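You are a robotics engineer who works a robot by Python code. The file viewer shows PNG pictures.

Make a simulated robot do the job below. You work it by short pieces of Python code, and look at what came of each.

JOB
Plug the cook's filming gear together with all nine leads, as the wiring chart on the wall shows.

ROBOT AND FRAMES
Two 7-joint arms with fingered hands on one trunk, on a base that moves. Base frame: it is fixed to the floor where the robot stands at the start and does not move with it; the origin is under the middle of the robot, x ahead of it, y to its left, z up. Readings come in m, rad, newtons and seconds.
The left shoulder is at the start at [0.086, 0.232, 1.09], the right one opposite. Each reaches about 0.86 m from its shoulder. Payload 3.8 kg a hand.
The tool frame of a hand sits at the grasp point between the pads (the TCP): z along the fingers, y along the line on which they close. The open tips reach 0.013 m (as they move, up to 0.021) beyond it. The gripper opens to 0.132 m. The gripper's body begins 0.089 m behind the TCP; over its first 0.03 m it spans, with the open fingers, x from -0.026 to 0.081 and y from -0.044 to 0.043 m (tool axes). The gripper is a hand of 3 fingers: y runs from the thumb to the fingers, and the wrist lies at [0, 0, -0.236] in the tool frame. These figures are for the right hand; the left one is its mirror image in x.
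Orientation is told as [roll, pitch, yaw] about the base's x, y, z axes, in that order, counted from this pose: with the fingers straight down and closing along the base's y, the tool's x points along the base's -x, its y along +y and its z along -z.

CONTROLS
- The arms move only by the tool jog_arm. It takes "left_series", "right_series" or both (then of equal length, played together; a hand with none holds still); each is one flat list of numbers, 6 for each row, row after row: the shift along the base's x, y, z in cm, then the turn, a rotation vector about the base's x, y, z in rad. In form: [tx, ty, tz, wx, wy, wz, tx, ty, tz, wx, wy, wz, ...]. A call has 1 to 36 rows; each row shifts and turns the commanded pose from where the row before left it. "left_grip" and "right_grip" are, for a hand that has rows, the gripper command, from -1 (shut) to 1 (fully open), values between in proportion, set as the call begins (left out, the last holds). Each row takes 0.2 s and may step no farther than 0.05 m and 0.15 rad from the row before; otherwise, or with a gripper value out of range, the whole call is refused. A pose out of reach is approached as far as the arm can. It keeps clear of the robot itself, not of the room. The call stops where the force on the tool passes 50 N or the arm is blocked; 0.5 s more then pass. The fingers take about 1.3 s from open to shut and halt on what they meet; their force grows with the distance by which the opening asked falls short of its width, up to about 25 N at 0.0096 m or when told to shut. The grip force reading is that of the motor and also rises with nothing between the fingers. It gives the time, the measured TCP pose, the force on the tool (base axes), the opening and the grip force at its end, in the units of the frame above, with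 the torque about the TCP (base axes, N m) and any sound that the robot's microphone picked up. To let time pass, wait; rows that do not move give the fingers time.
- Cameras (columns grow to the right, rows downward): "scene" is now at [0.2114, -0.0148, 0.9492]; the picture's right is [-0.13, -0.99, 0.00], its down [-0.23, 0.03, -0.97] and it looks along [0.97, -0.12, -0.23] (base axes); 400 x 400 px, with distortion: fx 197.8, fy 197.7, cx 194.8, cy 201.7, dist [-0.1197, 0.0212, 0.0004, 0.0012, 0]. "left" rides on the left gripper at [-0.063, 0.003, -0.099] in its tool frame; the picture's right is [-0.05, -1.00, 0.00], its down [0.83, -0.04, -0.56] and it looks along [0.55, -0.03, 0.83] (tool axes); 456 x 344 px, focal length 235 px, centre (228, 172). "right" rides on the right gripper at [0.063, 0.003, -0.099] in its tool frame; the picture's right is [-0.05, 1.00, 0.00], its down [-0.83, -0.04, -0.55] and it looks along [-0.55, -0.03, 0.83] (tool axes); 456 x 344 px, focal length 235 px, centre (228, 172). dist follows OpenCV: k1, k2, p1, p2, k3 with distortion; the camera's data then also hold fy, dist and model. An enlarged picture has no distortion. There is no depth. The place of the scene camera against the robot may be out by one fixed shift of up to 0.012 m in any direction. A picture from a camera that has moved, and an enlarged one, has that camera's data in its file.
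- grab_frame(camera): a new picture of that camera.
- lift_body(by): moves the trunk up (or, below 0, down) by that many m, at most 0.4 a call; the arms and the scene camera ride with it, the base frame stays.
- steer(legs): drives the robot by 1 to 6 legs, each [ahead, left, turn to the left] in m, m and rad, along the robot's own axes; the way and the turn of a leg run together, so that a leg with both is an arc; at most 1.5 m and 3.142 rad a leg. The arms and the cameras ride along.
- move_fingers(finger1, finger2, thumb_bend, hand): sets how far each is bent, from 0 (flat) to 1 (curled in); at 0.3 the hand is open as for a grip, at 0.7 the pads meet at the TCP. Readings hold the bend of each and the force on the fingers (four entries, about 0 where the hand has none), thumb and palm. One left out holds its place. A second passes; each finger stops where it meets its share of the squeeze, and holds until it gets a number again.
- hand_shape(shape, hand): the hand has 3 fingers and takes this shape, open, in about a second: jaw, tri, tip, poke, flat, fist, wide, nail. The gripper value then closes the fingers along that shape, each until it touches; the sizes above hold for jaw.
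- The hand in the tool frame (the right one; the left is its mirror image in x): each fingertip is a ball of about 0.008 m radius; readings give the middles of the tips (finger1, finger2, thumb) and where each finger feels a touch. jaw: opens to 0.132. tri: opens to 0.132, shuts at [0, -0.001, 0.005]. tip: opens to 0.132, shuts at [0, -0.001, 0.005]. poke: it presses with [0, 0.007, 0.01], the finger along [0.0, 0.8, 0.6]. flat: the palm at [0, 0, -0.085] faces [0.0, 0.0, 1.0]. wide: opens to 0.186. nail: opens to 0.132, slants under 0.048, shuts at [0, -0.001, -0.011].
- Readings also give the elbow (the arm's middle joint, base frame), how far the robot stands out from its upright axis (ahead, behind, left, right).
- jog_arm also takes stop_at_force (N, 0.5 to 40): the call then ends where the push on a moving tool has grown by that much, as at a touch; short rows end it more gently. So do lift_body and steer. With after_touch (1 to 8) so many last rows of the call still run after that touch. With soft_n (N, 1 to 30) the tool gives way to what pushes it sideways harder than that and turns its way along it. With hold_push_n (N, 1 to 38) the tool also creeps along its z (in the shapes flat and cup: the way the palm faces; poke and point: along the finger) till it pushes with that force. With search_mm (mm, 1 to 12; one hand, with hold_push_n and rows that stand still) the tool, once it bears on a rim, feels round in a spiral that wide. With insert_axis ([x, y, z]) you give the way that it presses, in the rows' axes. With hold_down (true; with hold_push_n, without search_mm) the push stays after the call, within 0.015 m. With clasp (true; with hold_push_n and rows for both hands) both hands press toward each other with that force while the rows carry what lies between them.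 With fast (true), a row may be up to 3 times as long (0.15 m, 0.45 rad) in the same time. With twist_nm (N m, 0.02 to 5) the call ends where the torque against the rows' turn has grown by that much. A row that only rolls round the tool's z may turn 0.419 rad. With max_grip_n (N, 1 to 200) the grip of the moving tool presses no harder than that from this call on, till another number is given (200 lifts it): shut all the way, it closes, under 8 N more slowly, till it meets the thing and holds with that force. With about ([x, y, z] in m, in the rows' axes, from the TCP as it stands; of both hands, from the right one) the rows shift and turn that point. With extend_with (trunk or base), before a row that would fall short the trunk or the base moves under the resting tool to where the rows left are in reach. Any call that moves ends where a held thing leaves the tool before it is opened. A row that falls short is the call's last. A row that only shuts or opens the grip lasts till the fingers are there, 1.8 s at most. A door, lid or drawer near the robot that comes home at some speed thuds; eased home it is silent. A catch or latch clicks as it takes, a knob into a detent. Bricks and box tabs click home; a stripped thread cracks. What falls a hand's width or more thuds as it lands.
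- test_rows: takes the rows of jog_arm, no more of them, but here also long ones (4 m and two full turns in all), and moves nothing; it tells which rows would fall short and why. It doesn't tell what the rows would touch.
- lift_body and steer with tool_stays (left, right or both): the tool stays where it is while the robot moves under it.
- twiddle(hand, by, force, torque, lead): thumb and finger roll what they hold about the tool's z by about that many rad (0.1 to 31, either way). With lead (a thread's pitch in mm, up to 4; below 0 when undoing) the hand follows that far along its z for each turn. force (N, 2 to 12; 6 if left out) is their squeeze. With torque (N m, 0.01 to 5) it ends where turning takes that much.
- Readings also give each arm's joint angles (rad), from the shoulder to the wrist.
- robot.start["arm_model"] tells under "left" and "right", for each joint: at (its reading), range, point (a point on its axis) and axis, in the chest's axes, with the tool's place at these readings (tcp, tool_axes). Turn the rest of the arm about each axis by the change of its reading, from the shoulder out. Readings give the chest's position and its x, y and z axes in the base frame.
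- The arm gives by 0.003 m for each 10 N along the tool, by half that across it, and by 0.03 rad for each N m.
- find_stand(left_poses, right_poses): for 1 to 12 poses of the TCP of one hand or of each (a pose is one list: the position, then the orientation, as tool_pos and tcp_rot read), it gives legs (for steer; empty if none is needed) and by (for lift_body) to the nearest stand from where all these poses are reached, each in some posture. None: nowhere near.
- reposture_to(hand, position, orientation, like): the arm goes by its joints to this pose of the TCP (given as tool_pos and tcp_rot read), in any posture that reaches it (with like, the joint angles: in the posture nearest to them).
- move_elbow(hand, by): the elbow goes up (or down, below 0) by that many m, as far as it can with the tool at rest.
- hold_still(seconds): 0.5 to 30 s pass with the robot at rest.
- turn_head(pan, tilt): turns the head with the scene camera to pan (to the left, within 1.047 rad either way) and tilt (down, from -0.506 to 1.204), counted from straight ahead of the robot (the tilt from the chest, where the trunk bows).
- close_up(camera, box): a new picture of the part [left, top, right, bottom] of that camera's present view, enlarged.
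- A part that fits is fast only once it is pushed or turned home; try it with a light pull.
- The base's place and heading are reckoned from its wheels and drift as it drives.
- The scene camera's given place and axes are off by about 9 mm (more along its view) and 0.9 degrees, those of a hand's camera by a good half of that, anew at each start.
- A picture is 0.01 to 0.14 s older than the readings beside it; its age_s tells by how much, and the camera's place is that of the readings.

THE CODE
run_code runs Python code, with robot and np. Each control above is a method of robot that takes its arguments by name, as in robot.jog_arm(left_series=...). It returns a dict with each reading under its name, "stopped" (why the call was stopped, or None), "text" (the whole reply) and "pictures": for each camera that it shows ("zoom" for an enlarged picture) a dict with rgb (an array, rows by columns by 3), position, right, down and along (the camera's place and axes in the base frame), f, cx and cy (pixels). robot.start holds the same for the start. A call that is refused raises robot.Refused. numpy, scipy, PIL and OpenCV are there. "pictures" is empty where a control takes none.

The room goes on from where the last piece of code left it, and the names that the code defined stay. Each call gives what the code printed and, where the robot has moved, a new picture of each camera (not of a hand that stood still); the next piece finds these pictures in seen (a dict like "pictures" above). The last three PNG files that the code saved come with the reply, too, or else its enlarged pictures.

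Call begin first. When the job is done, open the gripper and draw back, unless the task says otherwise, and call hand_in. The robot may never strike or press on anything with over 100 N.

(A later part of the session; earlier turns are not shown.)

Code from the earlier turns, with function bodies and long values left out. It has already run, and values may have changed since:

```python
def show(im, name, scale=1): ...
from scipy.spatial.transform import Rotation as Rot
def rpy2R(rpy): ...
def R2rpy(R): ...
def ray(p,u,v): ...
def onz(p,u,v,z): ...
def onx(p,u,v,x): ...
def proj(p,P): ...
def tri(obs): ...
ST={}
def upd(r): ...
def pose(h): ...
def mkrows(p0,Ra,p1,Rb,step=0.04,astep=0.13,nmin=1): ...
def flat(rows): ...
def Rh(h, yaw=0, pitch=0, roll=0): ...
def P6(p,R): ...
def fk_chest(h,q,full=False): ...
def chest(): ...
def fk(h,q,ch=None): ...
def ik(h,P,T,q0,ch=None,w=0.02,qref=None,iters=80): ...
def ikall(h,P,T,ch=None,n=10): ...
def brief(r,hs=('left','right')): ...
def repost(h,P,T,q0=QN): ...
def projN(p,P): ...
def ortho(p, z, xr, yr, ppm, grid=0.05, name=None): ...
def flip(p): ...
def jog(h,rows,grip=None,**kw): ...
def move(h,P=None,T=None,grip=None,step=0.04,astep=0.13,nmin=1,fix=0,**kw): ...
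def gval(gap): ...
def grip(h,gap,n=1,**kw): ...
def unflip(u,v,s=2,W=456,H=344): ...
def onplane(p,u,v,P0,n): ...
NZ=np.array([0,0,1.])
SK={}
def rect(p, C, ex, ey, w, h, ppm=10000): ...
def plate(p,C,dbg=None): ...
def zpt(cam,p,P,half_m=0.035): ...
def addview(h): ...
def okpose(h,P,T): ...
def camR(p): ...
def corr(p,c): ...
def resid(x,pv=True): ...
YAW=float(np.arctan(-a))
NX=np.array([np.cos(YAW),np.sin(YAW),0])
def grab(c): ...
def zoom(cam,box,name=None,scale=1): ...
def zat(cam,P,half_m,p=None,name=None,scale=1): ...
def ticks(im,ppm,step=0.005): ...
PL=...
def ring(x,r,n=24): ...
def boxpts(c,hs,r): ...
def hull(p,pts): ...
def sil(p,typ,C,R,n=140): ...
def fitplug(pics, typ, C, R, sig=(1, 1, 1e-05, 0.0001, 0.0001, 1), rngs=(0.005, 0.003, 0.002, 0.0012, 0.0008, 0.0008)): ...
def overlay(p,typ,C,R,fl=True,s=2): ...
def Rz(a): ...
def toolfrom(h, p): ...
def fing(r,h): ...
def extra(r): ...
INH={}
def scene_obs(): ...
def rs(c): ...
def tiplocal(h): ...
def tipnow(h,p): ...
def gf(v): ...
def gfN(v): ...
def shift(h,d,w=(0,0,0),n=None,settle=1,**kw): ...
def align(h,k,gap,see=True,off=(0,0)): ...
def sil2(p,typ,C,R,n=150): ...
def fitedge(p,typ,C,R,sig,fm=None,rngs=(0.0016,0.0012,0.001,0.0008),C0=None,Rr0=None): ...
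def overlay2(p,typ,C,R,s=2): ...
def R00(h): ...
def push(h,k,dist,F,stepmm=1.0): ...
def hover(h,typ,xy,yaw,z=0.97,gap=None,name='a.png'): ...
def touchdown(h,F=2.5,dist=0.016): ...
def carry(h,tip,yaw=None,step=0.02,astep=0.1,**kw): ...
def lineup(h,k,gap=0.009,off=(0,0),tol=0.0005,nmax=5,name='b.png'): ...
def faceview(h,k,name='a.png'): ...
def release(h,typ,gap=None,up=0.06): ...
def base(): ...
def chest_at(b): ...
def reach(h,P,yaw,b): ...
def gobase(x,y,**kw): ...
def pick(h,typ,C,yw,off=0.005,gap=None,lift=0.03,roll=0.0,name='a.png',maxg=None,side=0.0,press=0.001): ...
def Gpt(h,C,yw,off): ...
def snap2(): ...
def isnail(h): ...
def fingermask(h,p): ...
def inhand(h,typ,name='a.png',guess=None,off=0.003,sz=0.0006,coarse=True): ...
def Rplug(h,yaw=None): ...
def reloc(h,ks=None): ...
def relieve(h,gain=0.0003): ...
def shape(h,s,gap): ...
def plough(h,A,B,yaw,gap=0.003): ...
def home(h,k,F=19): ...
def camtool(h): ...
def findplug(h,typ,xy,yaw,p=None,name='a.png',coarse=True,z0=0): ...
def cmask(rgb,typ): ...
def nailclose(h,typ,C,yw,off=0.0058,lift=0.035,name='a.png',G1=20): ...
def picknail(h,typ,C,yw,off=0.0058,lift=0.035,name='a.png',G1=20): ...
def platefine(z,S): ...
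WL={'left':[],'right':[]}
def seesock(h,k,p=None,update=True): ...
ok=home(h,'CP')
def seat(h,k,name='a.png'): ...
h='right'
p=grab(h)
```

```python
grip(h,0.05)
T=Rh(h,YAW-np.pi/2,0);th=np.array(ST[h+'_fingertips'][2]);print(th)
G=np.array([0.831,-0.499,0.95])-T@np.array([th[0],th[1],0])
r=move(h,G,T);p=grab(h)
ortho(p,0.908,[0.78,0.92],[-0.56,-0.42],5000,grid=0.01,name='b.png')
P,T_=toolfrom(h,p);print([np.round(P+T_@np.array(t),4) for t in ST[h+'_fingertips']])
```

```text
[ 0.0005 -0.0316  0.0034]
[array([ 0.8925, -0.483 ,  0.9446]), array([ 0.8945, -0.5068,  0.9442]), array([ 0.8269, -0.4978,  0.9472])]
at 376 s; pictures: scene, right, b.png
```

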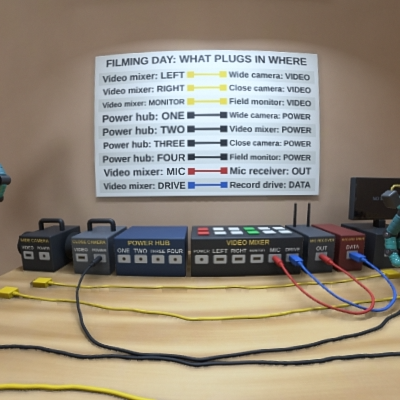

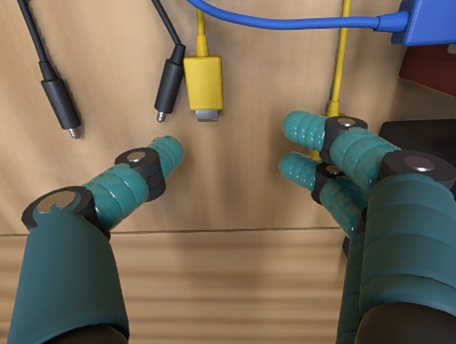

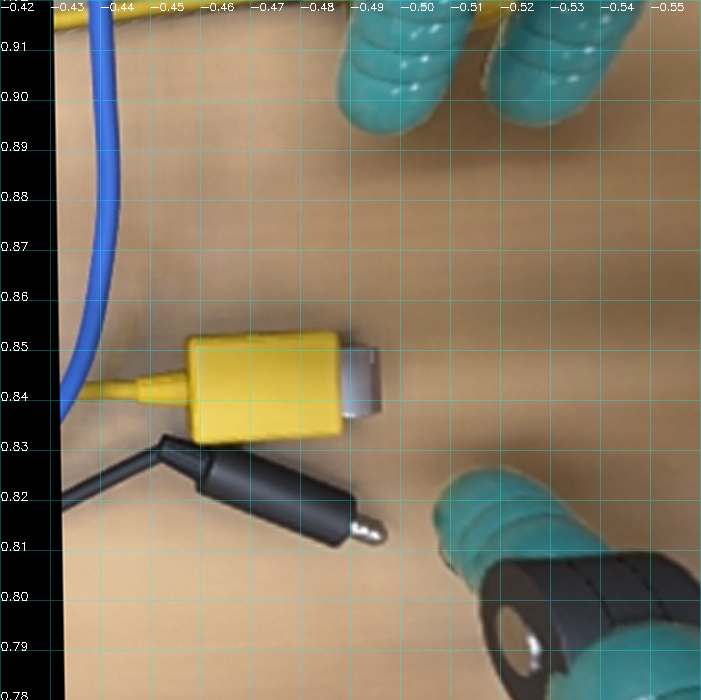

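```python
shift(h,[0.0005,-0.001,-0.026]);r=touchdown(h,F=3)
shift(h,[0,0,0.0005],settle=0)
for d in ([-0.003,0.010,0],[-0.003,0.014,0],[-0.018,0,0]):
    r=shift(h,d,n=5,stop_at_force=8);print(r[h+'_force'],r['stopped'])
shift(h,[0.003,0,0.01],settle=0);shift(h,[0,-0.01,0.05])
r=move(h,[0.80,-0.47,1.0],Rh(h,YAW-np.pi/2,0),grip=gval(0.1))
p=grab(h);ortho(p,0.906,[0.70,0.94],[-0.58,-0.38],3500,grid=0.02,name='b.png')
```

```text
touch z 0.9151 F [-0.1, -0.2, 0.4] [0.0, 0.6, 0.1, 0.0, 0.1, 0.1] stopped
[-0.5, 0.7, 0.3] None
[0.2, -0.1, 0.1] None
[0.5, -0.2, -0.1] None
at 386 s; pictures: scene, right, b.png
```

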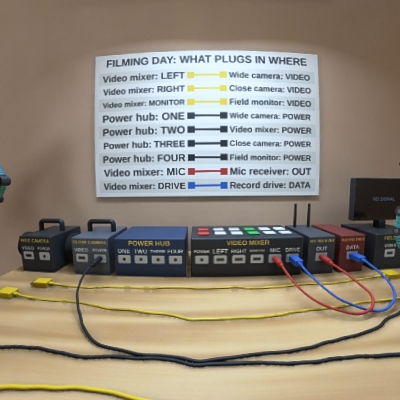

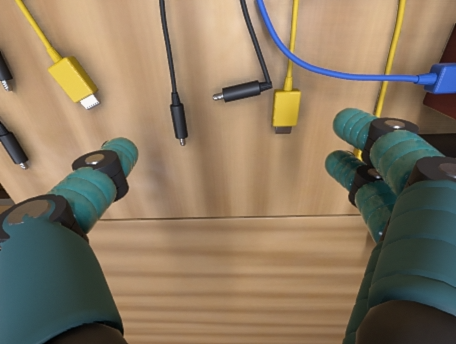

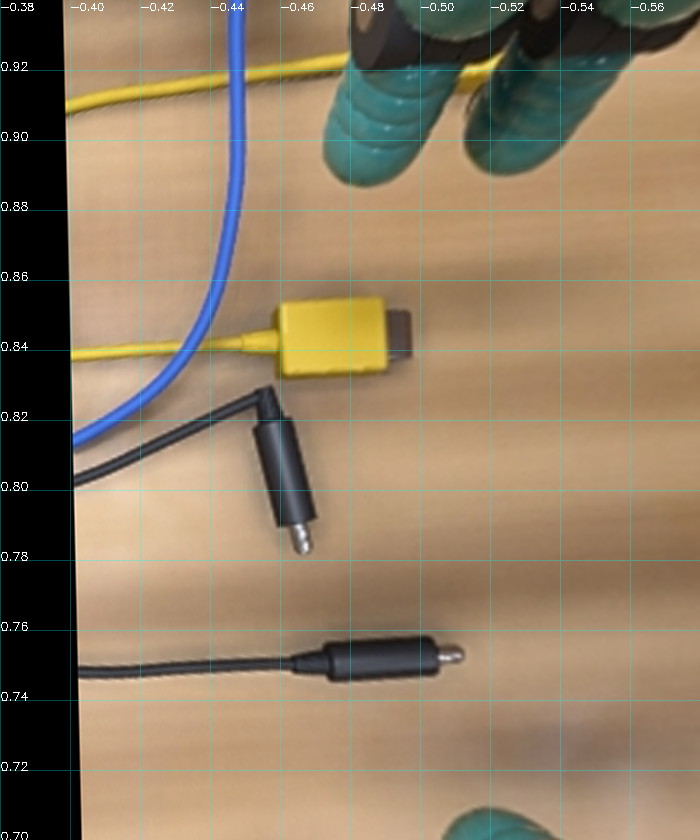

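```python
def slideplug(h,typ,C,yw,C1,yw1,off=0.001,via=()):
    d=np.array([np.cos(yw),np.sin(yw),0]);G=C-d*off
    shape(h,'jaw',PL[typ]['W']+0.006)
    r=move(h,[G[0],G[1],0.94],Rh(h,yw,0),step=0.02)
    p=grab(h);C,yw=findplug(h,typ,C,yw,p,name='c.png',coarse=False);P,T=toolfrom(h,p)
    G=Gpt(h,C,yw,off);G[2]=0.924
    r=shift(h,G-P,Rot.from_matrix(Rh(h,yw,0)@T.T).as_rotvec());r=touchdown(h,F=3)
    if r[h+'_tool_pos'][2]>0.9168:print('high');return
    r=shift(h,[0,0,-0.0005])
    r=grip(h,PL[typ]['W']-0.0035,n=2);fing(r,h)
    z=r[h+'_tool_pos'][2]+0.0015
    for c,y in list(via)+[(C1,yw1)]:
        r=move(h,[c[0],c[1],z],Rh(h,y,0),step=0.008,astep=0.08);fing(r,h);extra(r)
        if r['stopped']:break
    r=grip(h,PL[typ]['W']+0.01,n=2);shift(h,[0,0,0.05])
r=move(h,[0.805,-0.461,0.97],Rh(h,-2.88,0),grip=gval(0.03));print(r[h+'_joint angles'])
C,yw=findplug(h,'black',[0.805,-0.461],-2.88)
slideplug(h,'black',C,yw,[0.80,-0.55],-1.55,via=[([0.793,-0.475],-2.3),([0.797,-0.50],-1.55)])
r=move(h,[0.80,-0.52,1.0],Rh(h,YAW-np.pi/2,0),grip=gval(0.1))
p=grab(h);ortho(p,0.906,[0.70,0.94],[-0.62,-0.42],3500,grid=0.02,name='b.png')
```

```text
[1.449, 1.431, -1.286, 1.735, 1.709, -1.454, 2.002]
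plug black [ 0.8085 -0.4609  0.906 ] yaw -2.947 score 0.97 92 0.37
plug black [ 0.8079 -0.4609  0.906 ] yaw -2.956 score 0.00 61 0.41
touch z 0.9147 F [0.2, -0.8, 0.7] [0.5, 0.0, 0.0, 0.0, 0.1, 0.1] stopped
 gap 0.0106 gf 6.7 ff [2.2, 2.4, 0.0, 0.1, 4.8, 0.0] tips [[0.0123, 0.0111, 0.0044], [-0.0119, 0.012, 0.0051], [-0.0004, -0.0117, 0.0023]] F [0.3, -0.3, 0.5]
 gap 0.0086 gf 2.5 ff [0.9, 0.7, 0.0, 0.1, 1.6, 0.0] tips [[0.0111, 0.0104, 0.005], [-0.0119, 0.012, 0.0051], [-0.0003, -0.0129, 0.0046]] F [-0.8, 0.1, 0.8]
 gap 0.0078 gf 1.6 ff [1.7, 1.2, 0.0, 0.1, 2.9, 0.0] tips [[0.0115, 0.0101, 0.0049], [-0.0127, 0.0106, 0.0056], [-0.0003, -0.0129, 0.0046]] F [0.0, -0.5, 0.7]
 gap 0.0073 gf 1.1 ff [0.6, 0.6, 0.1, 0.1, 1.3, 0.0] tips [[0.0124, 0.0114, 0.0048], [-0.0115, 0.0123, 0.005], [-0.0002, -0.0131, 0.0051]] F [-1.0, 0.1, 0.2]
at 406 s; pictures: scene, right, a.png, c.png, b.png
```

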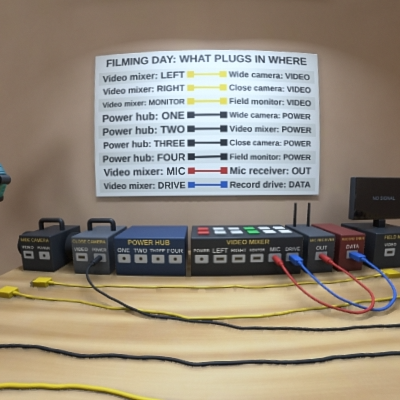

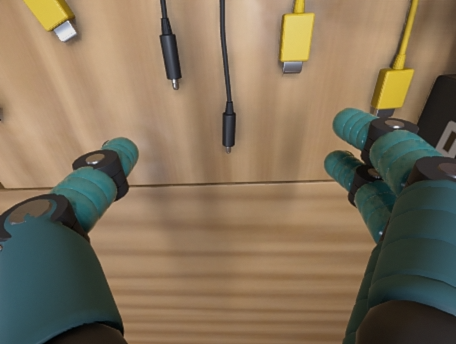

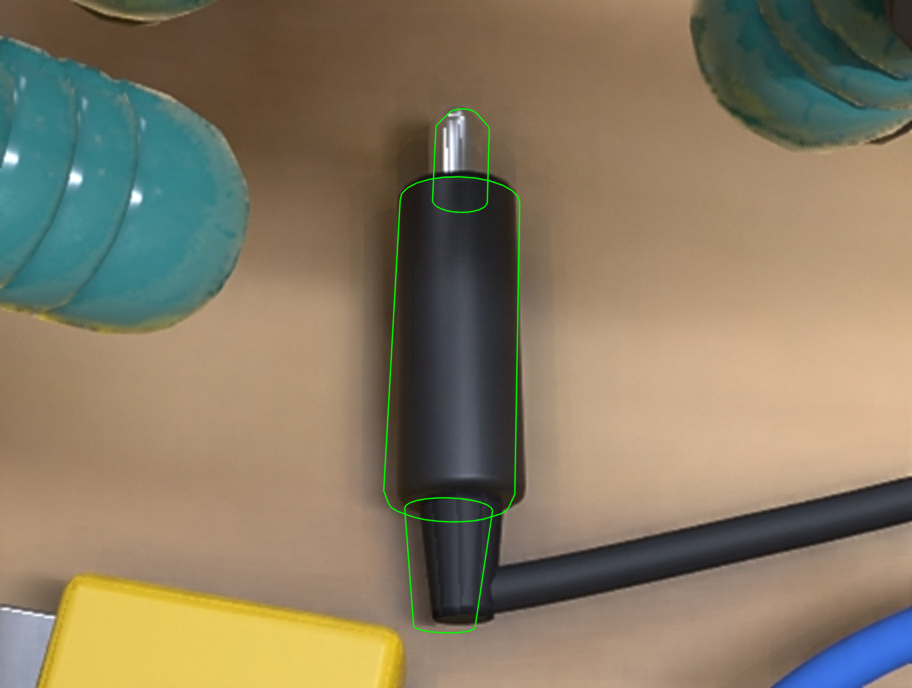

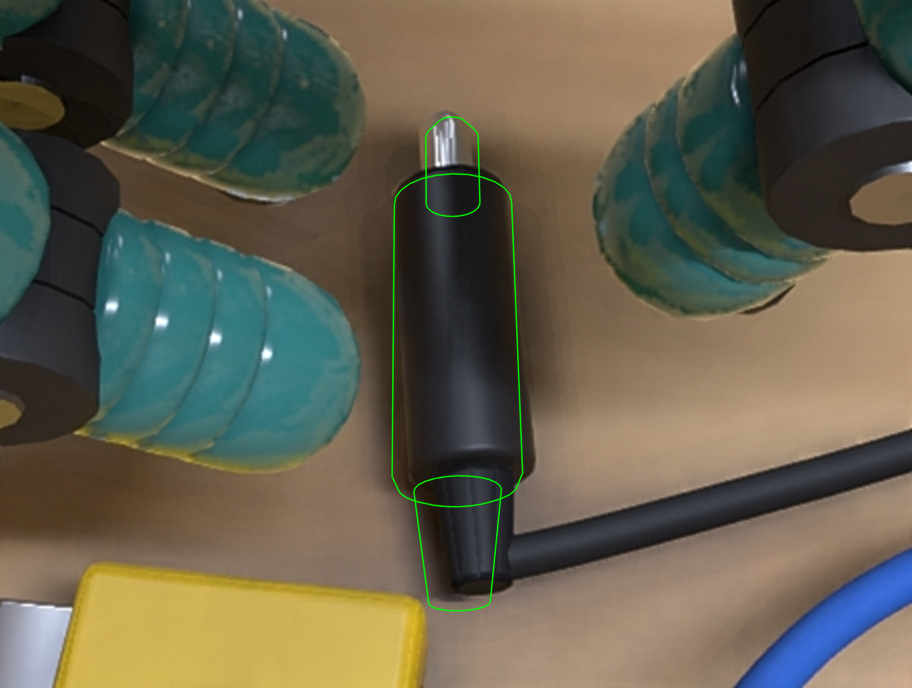

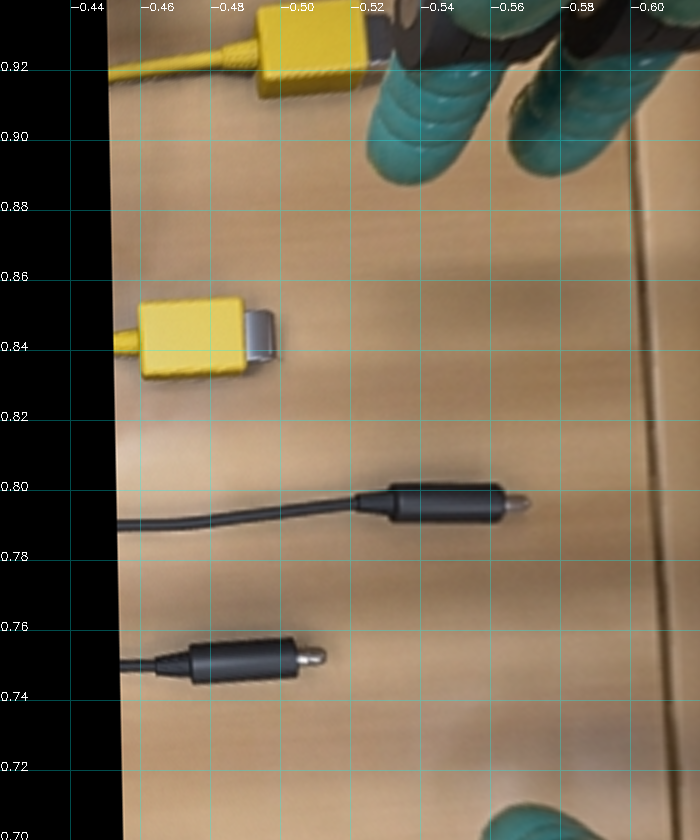

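```python
C,yw=findplug(h,'black',[0.7965,-0.547],-1.55,name='b.png')
print(picknail(h,'black',C,yw))
```

```text
plug black [ 0.7968 -0.5468  0.906 ] yaw -1.571 score 0.91 130 0.09
plug black [ 0.797  -0.5454  0.906 ] yaw -1.571 score 0.00 130 0.11
touch z 0.8965 F [-0.3, 0.4, -0.8] [0.6, 0.0, 0.0, 0.1, 0.0, 0.0] stopped
down 0.8964 [[0.011, 0.0158, -0.0034], None, [0.0, -0.0196, -0.0027]]
plug black [ 0.7968 -0.5451  0.906 ] yaw -1.574 score 0.00 125 0.12
residual along -0.5 mm [0.0628 0.5014 0.    ]
 gap 0.0084 gf 5.3 ff [2.3, 2.5, 0.1, 0.0, 2.8, 0.0] tips [[0.0113, 0.0109, -0.0108], [-0.0122, 0.011, -0.0114], [-0.0002, -0.0141, -0.0134]] F [0.6, 0.4, 2.0]
 gap 0.005 gf 13.4 ff [6.0, 6.0, 0.0, 0.1, 12.2, 0.0] tips [[0.0118, 0.0102, -0.011], [-0.0116, 0.0102, -0.0115], [-0.0002, -0.0118, -0.012]] F [-0.1, -0.3, -0.8]
in hand black [-0.0067 -0.0021 -0.0088] roll,pitch,yaw [-0.     -0.0965 -0.096 ] {'n': 91, 'rms': 0.28, 'sd': array([0.0005, 0.0001, 0.0005, 0.001 , 0.0244, 0.0057])}
True
at 420 s; pictures: scene, right, b.png, a.png
```

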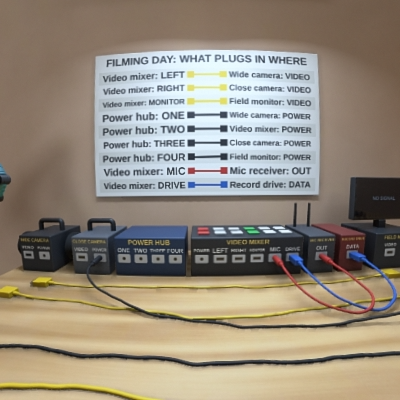

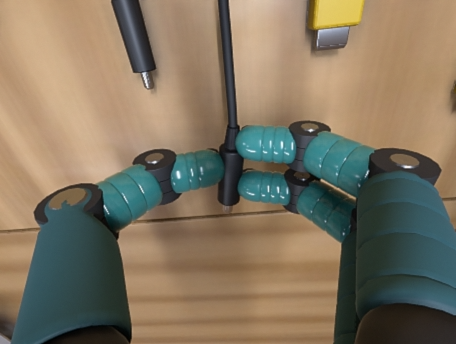

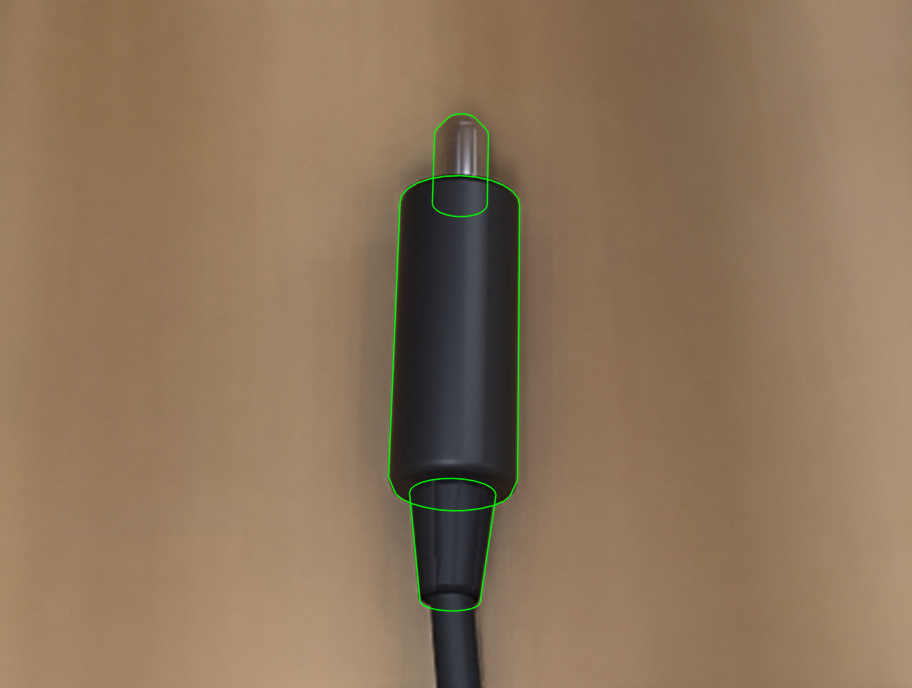

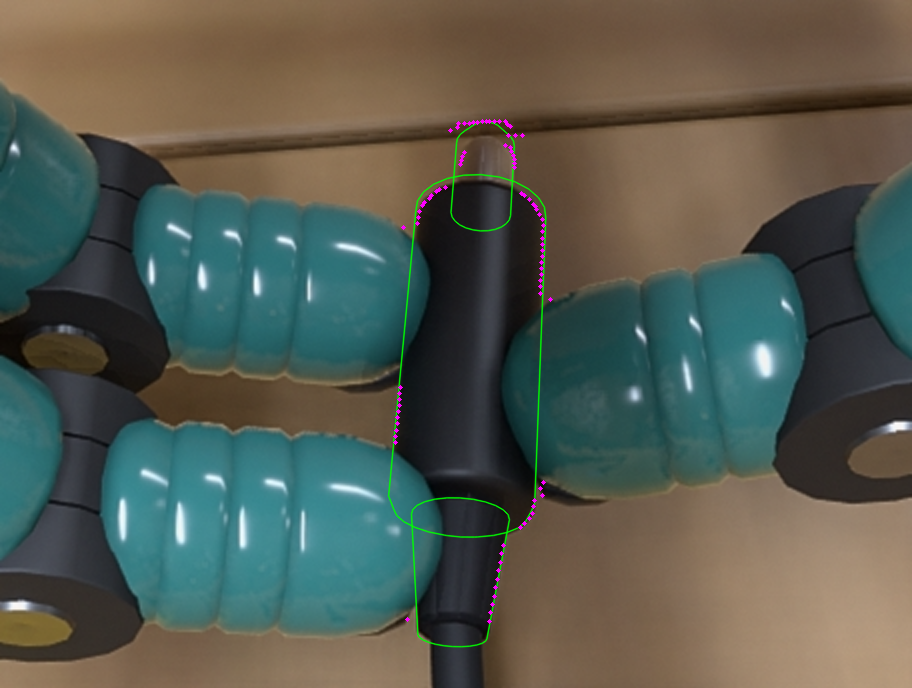

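```python
INH[h]=('black',np.array([-0.006,-0.0021,-0.0088]),R00(h)@Rot.from_rotvec([0,0,-0.09]).as_matrix())
carry(h,[0.78,-0.50,0.97],-1.3)
inhand(h,'black',guess=INH[h][1:],coarse=False,off=0.006)
carry(h,[0.76,-0.38,1.08],-0.7)
gobase(0.30,-0.02)
fing(ST,h)
```

```text
carry [ 0.773 -0.468  0.961] F [0.7, 0.2, -0.1] gap 0.005 q [ 1.33  1.52 -1.19  1.88  1.68 -1.44  0.38]
in hand black [-0.0063 -0.0021 -0.0088] roll,pitch,yaw [-0.     -0.0109 -0.0947] {'n': 93, 'rms': 0.17, 'sd': array([0.0005, 0.0001, 0.0005, 0.001 , 0.0191, 0.005 ])}
carry [ 0.738 -0.361  1.071] F [-0.1, -0.3, -0.1] gap 0.0047 q [ 1.61  1.38 -1.08  2.    1.87 -1.7   0.12]
base [0.2998, -0.0193, 0.073] None
 gap 0.0046 gf 14.2 ff [6.7, 5.9, 0.1, 0.1, 12.3, 0.0] tips [[0.0118, 0.0102, -0.011], [-0.0116, 0.0102, -0.0115], [-0.0002, -0.0118, -0.012]] F [-0.1, 0.1, -0.3]
at 426 s; pictures: scene, right, left, a.png
```

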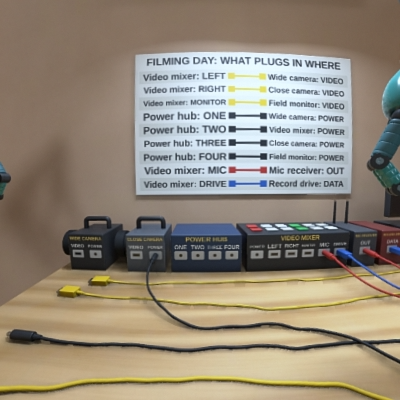

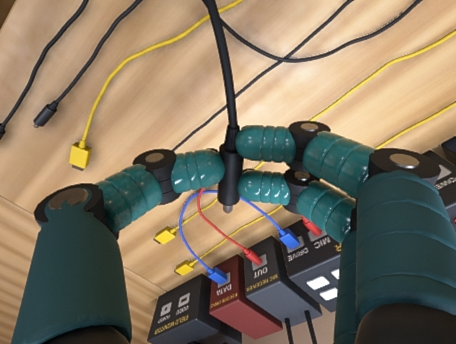

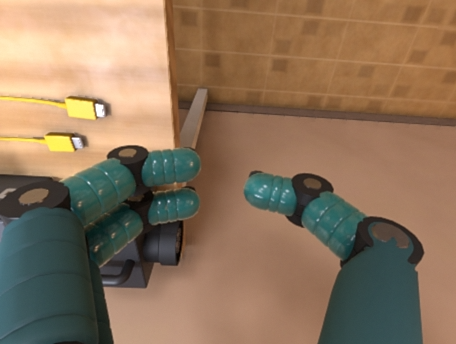

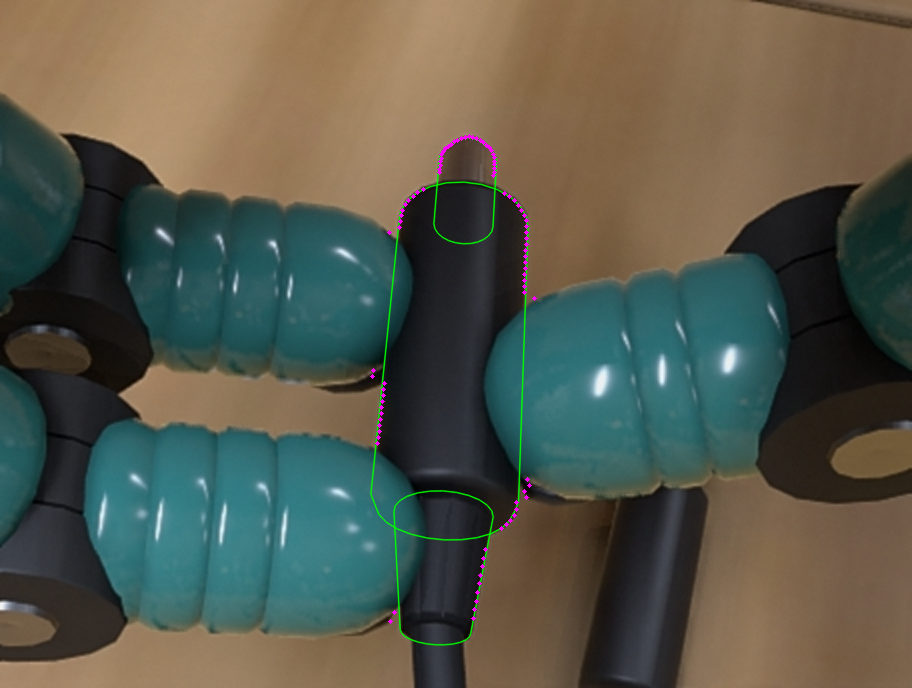

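```python
upd(robot.turn_head(pan=0,tilt=0.45))
carry(h,[0.80,-0.10,1.12],-0.2)
carry(h,[0.84,-0.01,1.10],YAW)
show(grab('scene')['rgb'],'a.png',2)
```

```text
carry [ 0.769 -0.091  1.112] F [0.7, -0.7, -0.4] gap 0.0045 q [ 1.85  0.89 -1.17  1.6   1.84 -1.77 -0.24]
carry [ 0.809 -0.013  1.089] F [-0.7, -0.2, -0.1] gap 0.0045 q [ 1.87  0.61 -1.19  1.26  1.74 -1.76 -0.58]
at 431 s; pictures: scene, right, a.png
```

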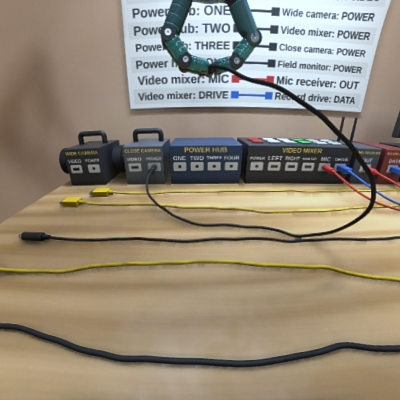

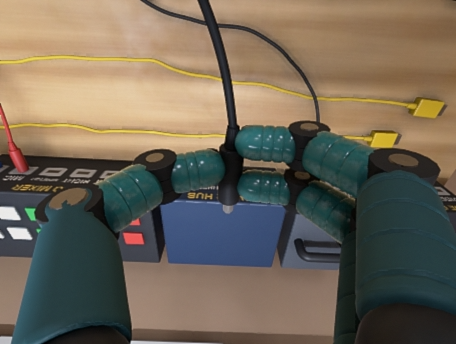

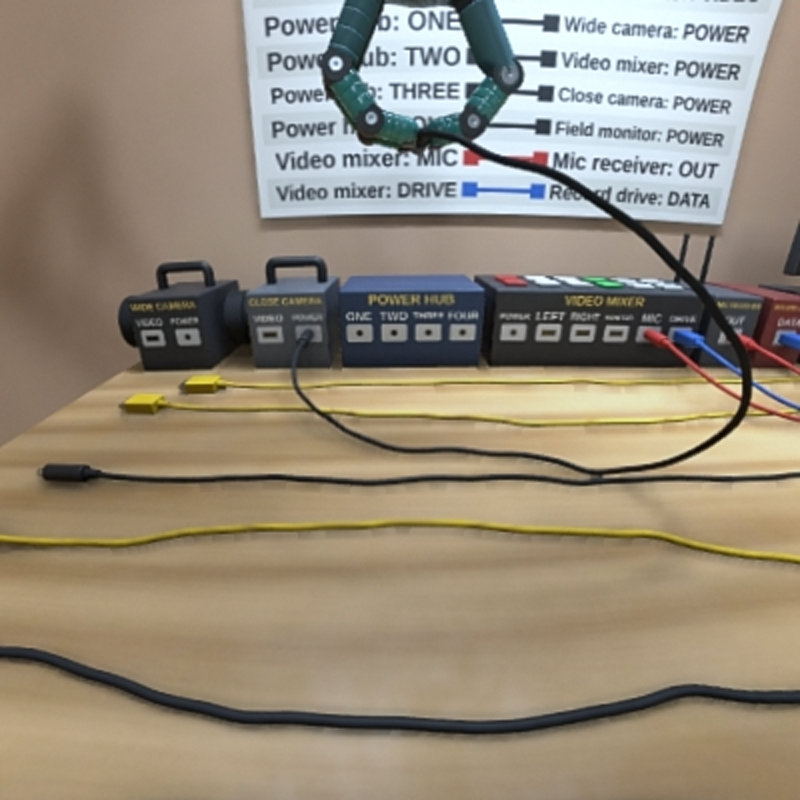

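```python
carry(h,[0.81,0.05,1.08],YAW+0.1)
carry(h,[0.82,0.04,0.98],YAW+0.1)
carry(h,SK['H3']-NX*0.065+NZ*0.015)
reloc(h)
carry(h,SK['H3']-NX*0.07+NZ*0.01)
inhand(h,'black',guess=INH[h][1:],coarse=False,off=0.006)
```

```text
carry [0.779 0.048 1.072] F [-0.4, 0.3, 0.3] gap 0.0045 q [ 1.89  0.47 -1.21  1.24  1.74 -1.72 -0.56]
carry [0.79  0.034 0.972] F [0.4, 0.6, -0.9] gap 0.0045 q [ 1.74  0.47 -1.3   1.32  1.63 -1.57 -0.56]
carry [ 0.837 -0.026  0.943] F [0.7, 0.3, -0.4] gap 0.0043 q [ 1.66  0.56 -1.3   1.23  1.59 -1.54 -0.66]
reloc [('H1', [-0.0, -2.1]), ('H2', [-0.3, -2.9]), ('H3', [-0.5, -3.4]), ('H4', [-0.7, -3.7])]
carry [ 0.832 -0.029  0.941] F [0.3, 0.2, 0.1] gap 0.0043 q [ 1.65  0.58 -1.3   1.27  1.59 -1.53 -0.63]
in hand black [-0.0063 -0.0021 -0.0088] roll,pitch,yaw [-0.      0.0133 -0.0908] {'n': 91, 'rms': 0.18, 'sd': array([0.0005, 0.0001, 0.0005, 0.001 , 0.0196, 0.0051])}
at 437 s; pictures: scene, right, a.png
```

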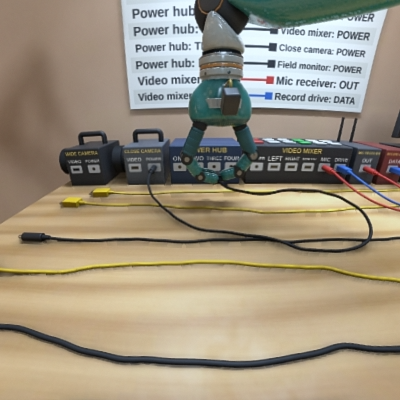

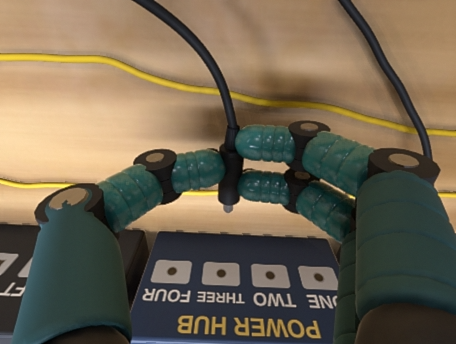

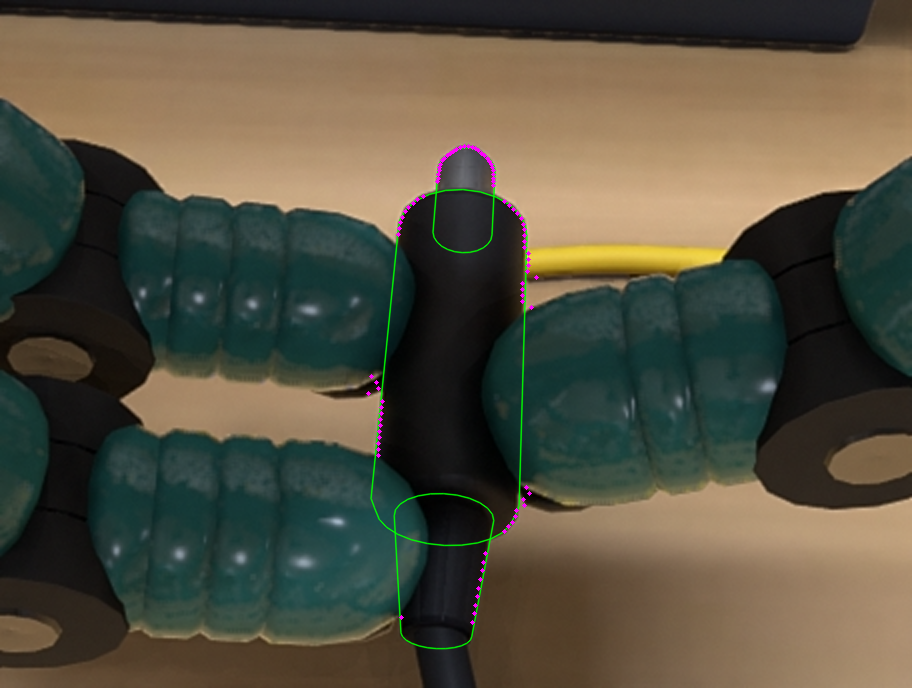

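```python
WL['right']=[0.0276]*4
carry(h,SK['H3']-NX*0.025)
if lineup(h,'H3',gap=0.013):
    r=push(h,'H3',0.02,3.5)
    faceview(h,'H3','a.png')
```

```text
carry [ 0.877 -0.025  0.929] F [-0.1, -0.1, -0.2] gap 0.0043 q [ 1.67  0.47 -1.33  1.    1.57 -1.5  -0.79]
socket H3 shift [-0.5  0.6] w 27.44 h 18.39 w0 27.57 dz -0.3
  err [-11.6   1.9  -1.7] ang [0.0074 0.004  0.0046]
socket H3 shift [ 0.7 -0.3] w 27.56 h 18.49 w0 27.57 dz -0.0
  err [ 0. -1. -0.] ang [0.0089 0.0041 0.0069]
socket H3 shift [-1.7 -1.2] w 27.41 h 18.40 w0 27.54 dz -0.4
  err [ 0.4 -0.3 -0.3] ang [ 0.0002  0.0035 -0.0034]
push: tip-socket [0.6 1.4 0.4] F [-0.7  0.6  0.7] M [0.01, -0.03, 0.0] ff [9.4, 9.1, 0.0, 0.0, 17.8, 0.0]
 >> stopped in row 16 (right hand): the force on the tool changed by as much as was asked; the commanded pose now lies on the row's line, as far along as the tool got
at 443 s; pictures: scene, right, b.png, a.png
```

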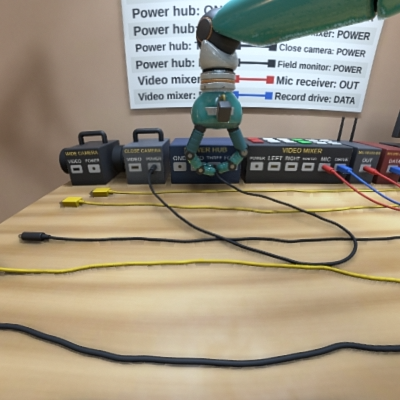

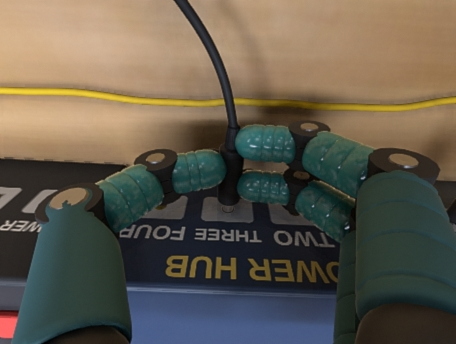

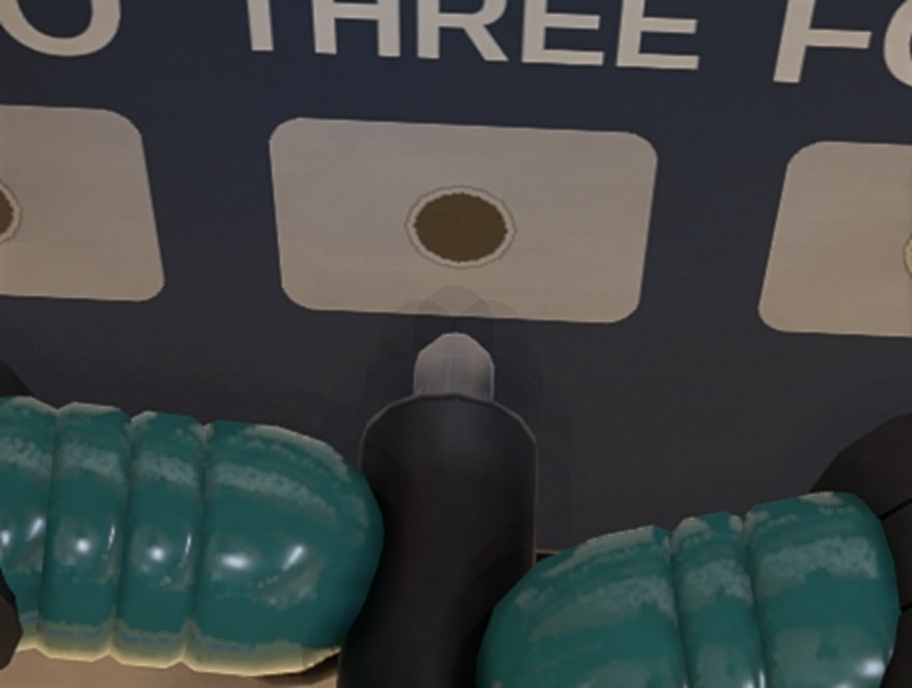

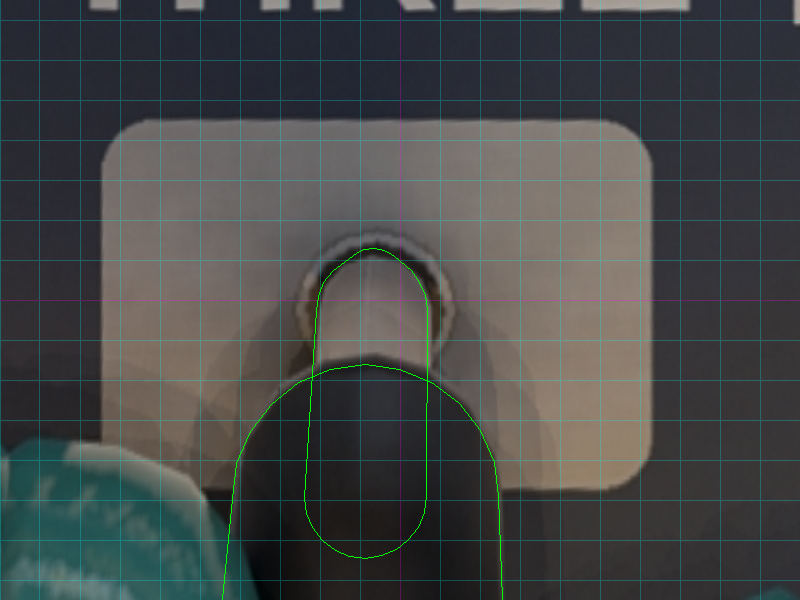

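```python
ok=home(h,'H3');print(ok)
if ok:
    seat(h,'H3');release(h,'black',gap=0.02)
    r=move(h,[0.78,-0.15,1.10],Rh(h,YAW,-0.25))
    shape(h,'jaw',0.13)
    p=grab(h);ortho(p,0.903,[0.55,0.98],[-0.45,0.15],1700,name='b.png')
else: faceview(h,'H3')
```

```text
side load [-0.5 -0.4  0.4]
push: tip-socket [ 8.   1.4 -0.5] F [-4.8 -1.6  1.5] M [-0.02, -0.04, -0.02] ff [11.6, 9.6, 0.0, 0.1, 20.9, 0.1]
 >> heard: snap | stopped in row 13 (right hand): the force on the tool changed by as much as was asked; the commanded pose now lies on the row's line, as far along as the tool got
True
 gap 0.005 gf 20.2 ff [5.7, 8.5, 0.0, 0.1, 15.8, 0.1] tips [[0.012, 0.01, -0.0123], [-0.012, 0.009, -0.0106], [0.0, -0.0119, -0.013]] F [-1.2, 0.3, 0.4]
push: tip-socket [6.6 0.6 1. ] F [-3.9 -2.2  3. ] M [0.01, -0.08, 0.0] ff [6.8, 8.6, 0.0, 0.1, 18.3, 0.0]
 >> stopped in row 7 (right hand): the force on the tool changed by as much as was asked; the commanded pose now lies on the row's line, as far along as the tool got
 gap 0.0199 gf 0.2 ff [0.1, 0.0, 0.0, 0.0, 0.0, 0.0] tips [[0.0115, 0.0181, -0.0112], [-0.012, 0.018, -0.0111], [0.0002, -0.0204, -0.0117]] F [0.8, 0.1, 0.5]
 gap 0.0208 gf 0.1 ff [0.0, 0.0, 0.0, 0.0, 0.0, 0.1] tips [[0.0115, 0.0181, -0.0112], [-0.012, 0.018, -0.0111], [0.0, -0.0193, -0.0117]] F [0.1, 0.8, 0.9]
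at 460 s; pictures: scene, right, a.png, b.png
```

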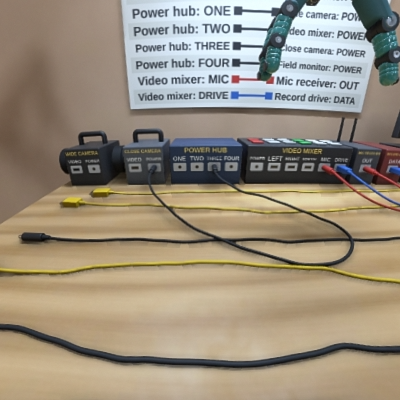

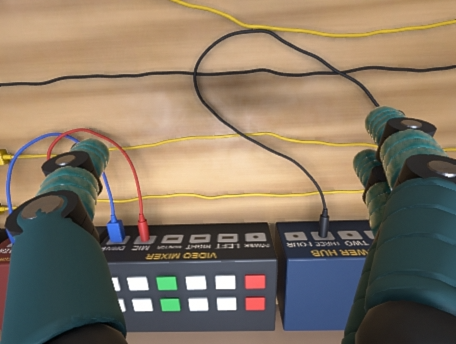

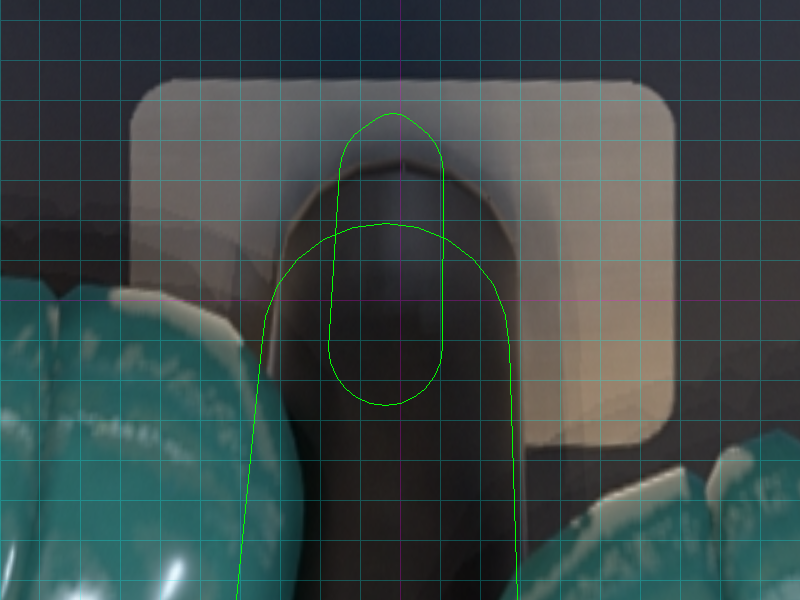

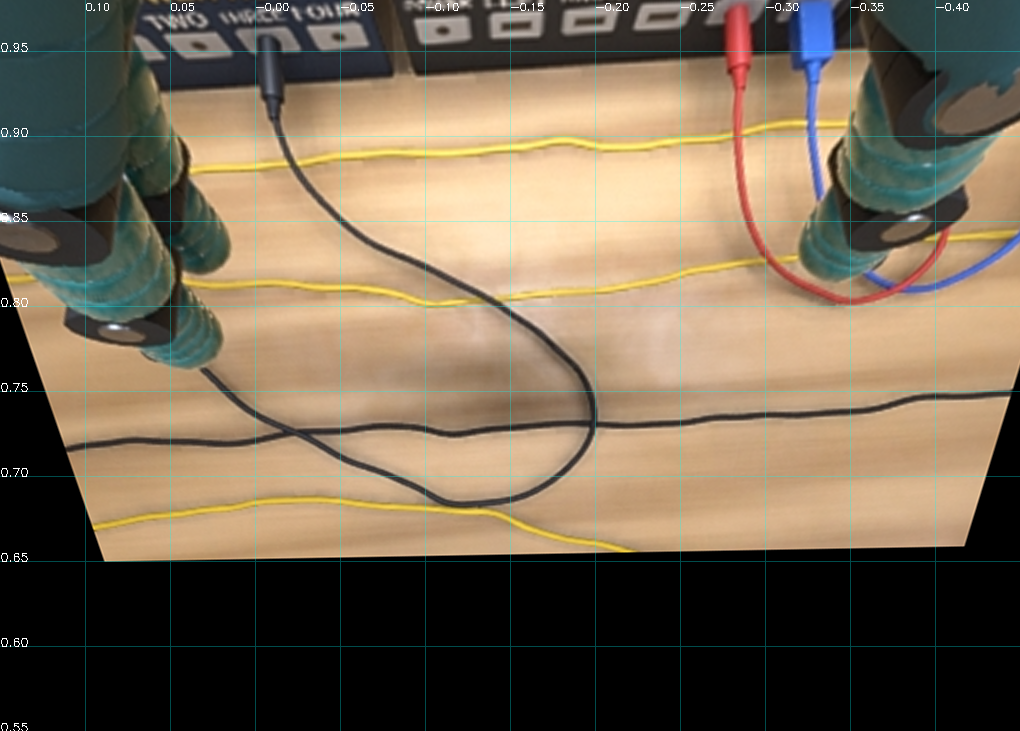

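```python
r=move('right',[0.76,-0.33,1.05],Rh('right',YAW-np.pi/2,0))
r=move('left',[0.72,0.35,1.03],Rh('left',YAW+np.pi/2,0))
gobase(0.30,-0.135)
shape('right','nail',0.03)
CR,ywR=hover('right','black',[0.752,-0.487],YAW-np.pi/2,z=0.97,name='a.png')
CL,ywL=hover('left','black',[0.707,0.22],YAW+np.pi/2,z=0.97,name='b.png')
```

```text
base [0.3018, -0.1369, 0.07] None
q [ 1.6   1.57 -1.51  1.85  1.76 -1.36  0.59]
plug black [ 0.7515 -0.488   0.906 ] yaw -1.502 score 0.92 133 0.12
q [ 1.32  1.43 -1.08  1.91  1.66 -1.52  0.78]
plug black [0.7078 0.2191 0.906 ] yaw 1.632 score 0.91 130 0.25
at 473 s; pictures: scene, right, left, a.png, b.png
```

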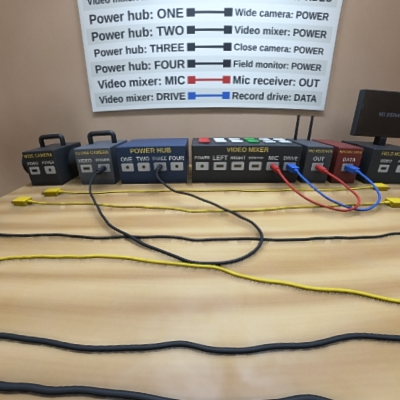

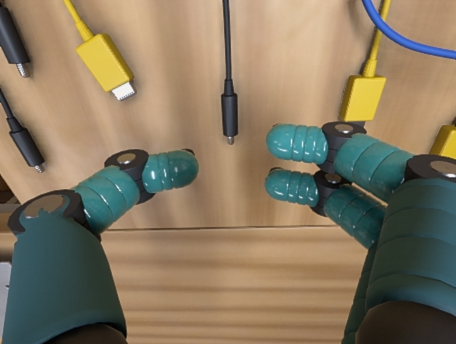

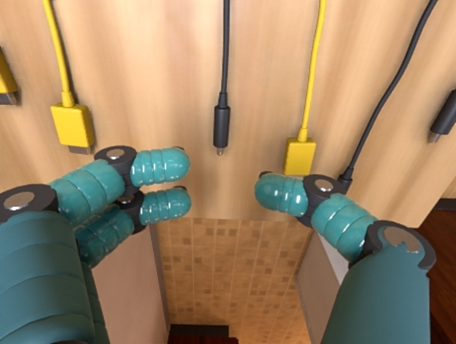

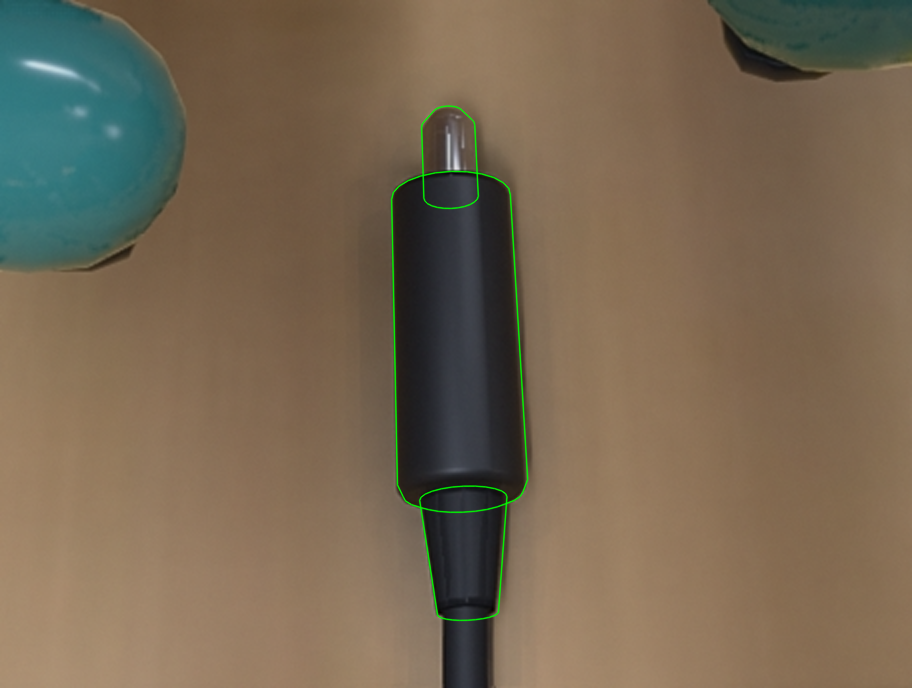

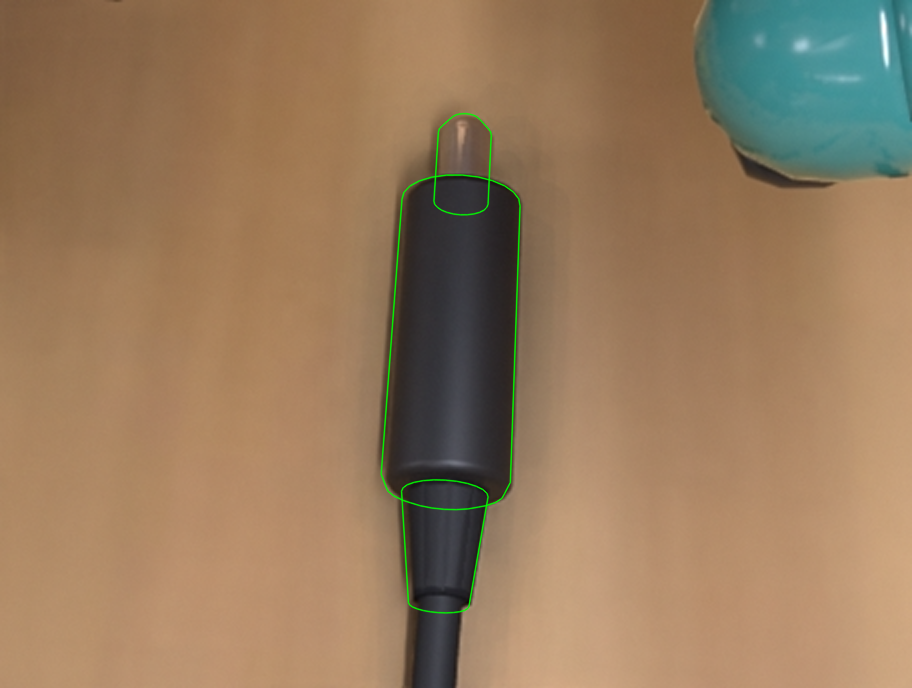

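```python
print(picknail('right','black',CR,ywR,off=0.0055,lift=0.02,name='a.png'))
print(picknail('left','black',CL,ywL,off=0.005,lift=0.02,name='b.png'))
fing(ST,'right');fing(ST,'left')
```

```text
plug black [ 0.7509 -0.487   0.906 ] yaw -1.498 score 0.00 114 0.18
touch z 0.8973 F [-0.5, -1.3, -0.1] [0.0, 0.3, 0.1, 0.0, 0.4, 0.1] stopped
down 0.8972 [[0.0109, 0.0176, -0.0029], [-0.0121, 0.0172, -0.0026], [0.0001, -0.0204, -0.003]]
plug black [ 0.7501 -0.4885  0.906 ] yaw -1.502 score 0.00 127 0.13
residual along 0.7 mm [-0.7318 -0.7461  0.    ]
 gap 0.0082 gf 3.0 ff [1.9, 2.9, 0.0, 0.0, 2.8, 0.1] tips [[0.0128, 0.01, -0.0105], [-0.0119, 0.0107, -0.0113], [-0.0005, -0.0141, -0.0125]] F [-0.4, -0.9, 2.3]
 gap 0.0053 gf 14.0 ff [5.4, 6.4, 0.1, 0.0, 11.9, 0.0] tips [[0.0124, 0.0088, -0.011], [-0.0118, 0.0103, -0.0112], [0.0001, -0.0125, -0.0131]] F [0.3, 0.3, 0.6]
in hand black [-0.0075 -0.0023 -0.0088] roll,pitch,yaw [-0.     -0.0084 -0.079 ] {'n': 89, 'rms': 0.15, 'sd': array([0.0005, 0.0001, 0.0005, 0.001 , 0.0192, 0.0051])}
True
plug black [0.7083 0.2184 0.906 ] yaw 1.629 score 0.00 110 0.23
touch z 0.8983 F [0.5, -0.5, 1.8] [0.0, 0.0, 0.1, 0.0, 0.6, 0.1] stopped
down 0.8981 [None, [0.0119, 0.0162, -0.0027], [0.0003, -0.019, -0.0033]]
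plug black [0.7082 0.2199 0.906 ] yaw 1.631 score 0.00 124 0.13
residual along -0.2 mm [-0.0621 -0.1969  0.    ]
 gap 0.0093 gf 5.2 ff [2.2, 2.0, 0.0, 0.1, 3.0, 0.0] tips [[-0.0123, 0.011, -0.011], [0.0116, 0.0112, -0.0114], [0.0003, -0.0138, -0.0125]] F [0.5, 0.1, 2.5]
 gap 0.0057 gf 19.8 ff [8.0, 7.9, 0.1, 0.0, 16.3, 0.0] tips [[-0.0118, 0.0098, -0.011], [0.0113, 0.0097, -0.0105], [-0.0007, -0.0134, -0.0133]] F [-0.6, 0.7, -0.7]
in hand black [ 0.0059  0.0004 -0.009 ] roll,pitch,yaw [ 0.     -0.0091 -0.0057] {'n': 70, 'rms': 0.15, 'sd': array([0.0006, 0.0001, 0.0006, 0.001 , 0.0195, 0.0045])}
True
 gap 0.0053 gf 14.2 ff [5.3, 6.5, 0.1, 0.1, 11.9, 0.1] tips [[0.0124, 0.0088, -0.011], [-0.0118, 0.0103, -0.0112], [0.0001, -0.0125, -0.0131]] F [0.2, 0.5, -1.7]
 gap 0.0057 gf 19.8 ff [8.0, 7.9, 0.1, 0.0, 16.3, 0.0] tips [[-0.0118, 0.0098, -0.011], [0.0113, 0.0097, -0.0105], [-0.0007, -0.0134, -0.0133]] F [-0.6, 0.7, -0.7]
at 495 s; pictures: scene, right, left, a.png, b.png
```

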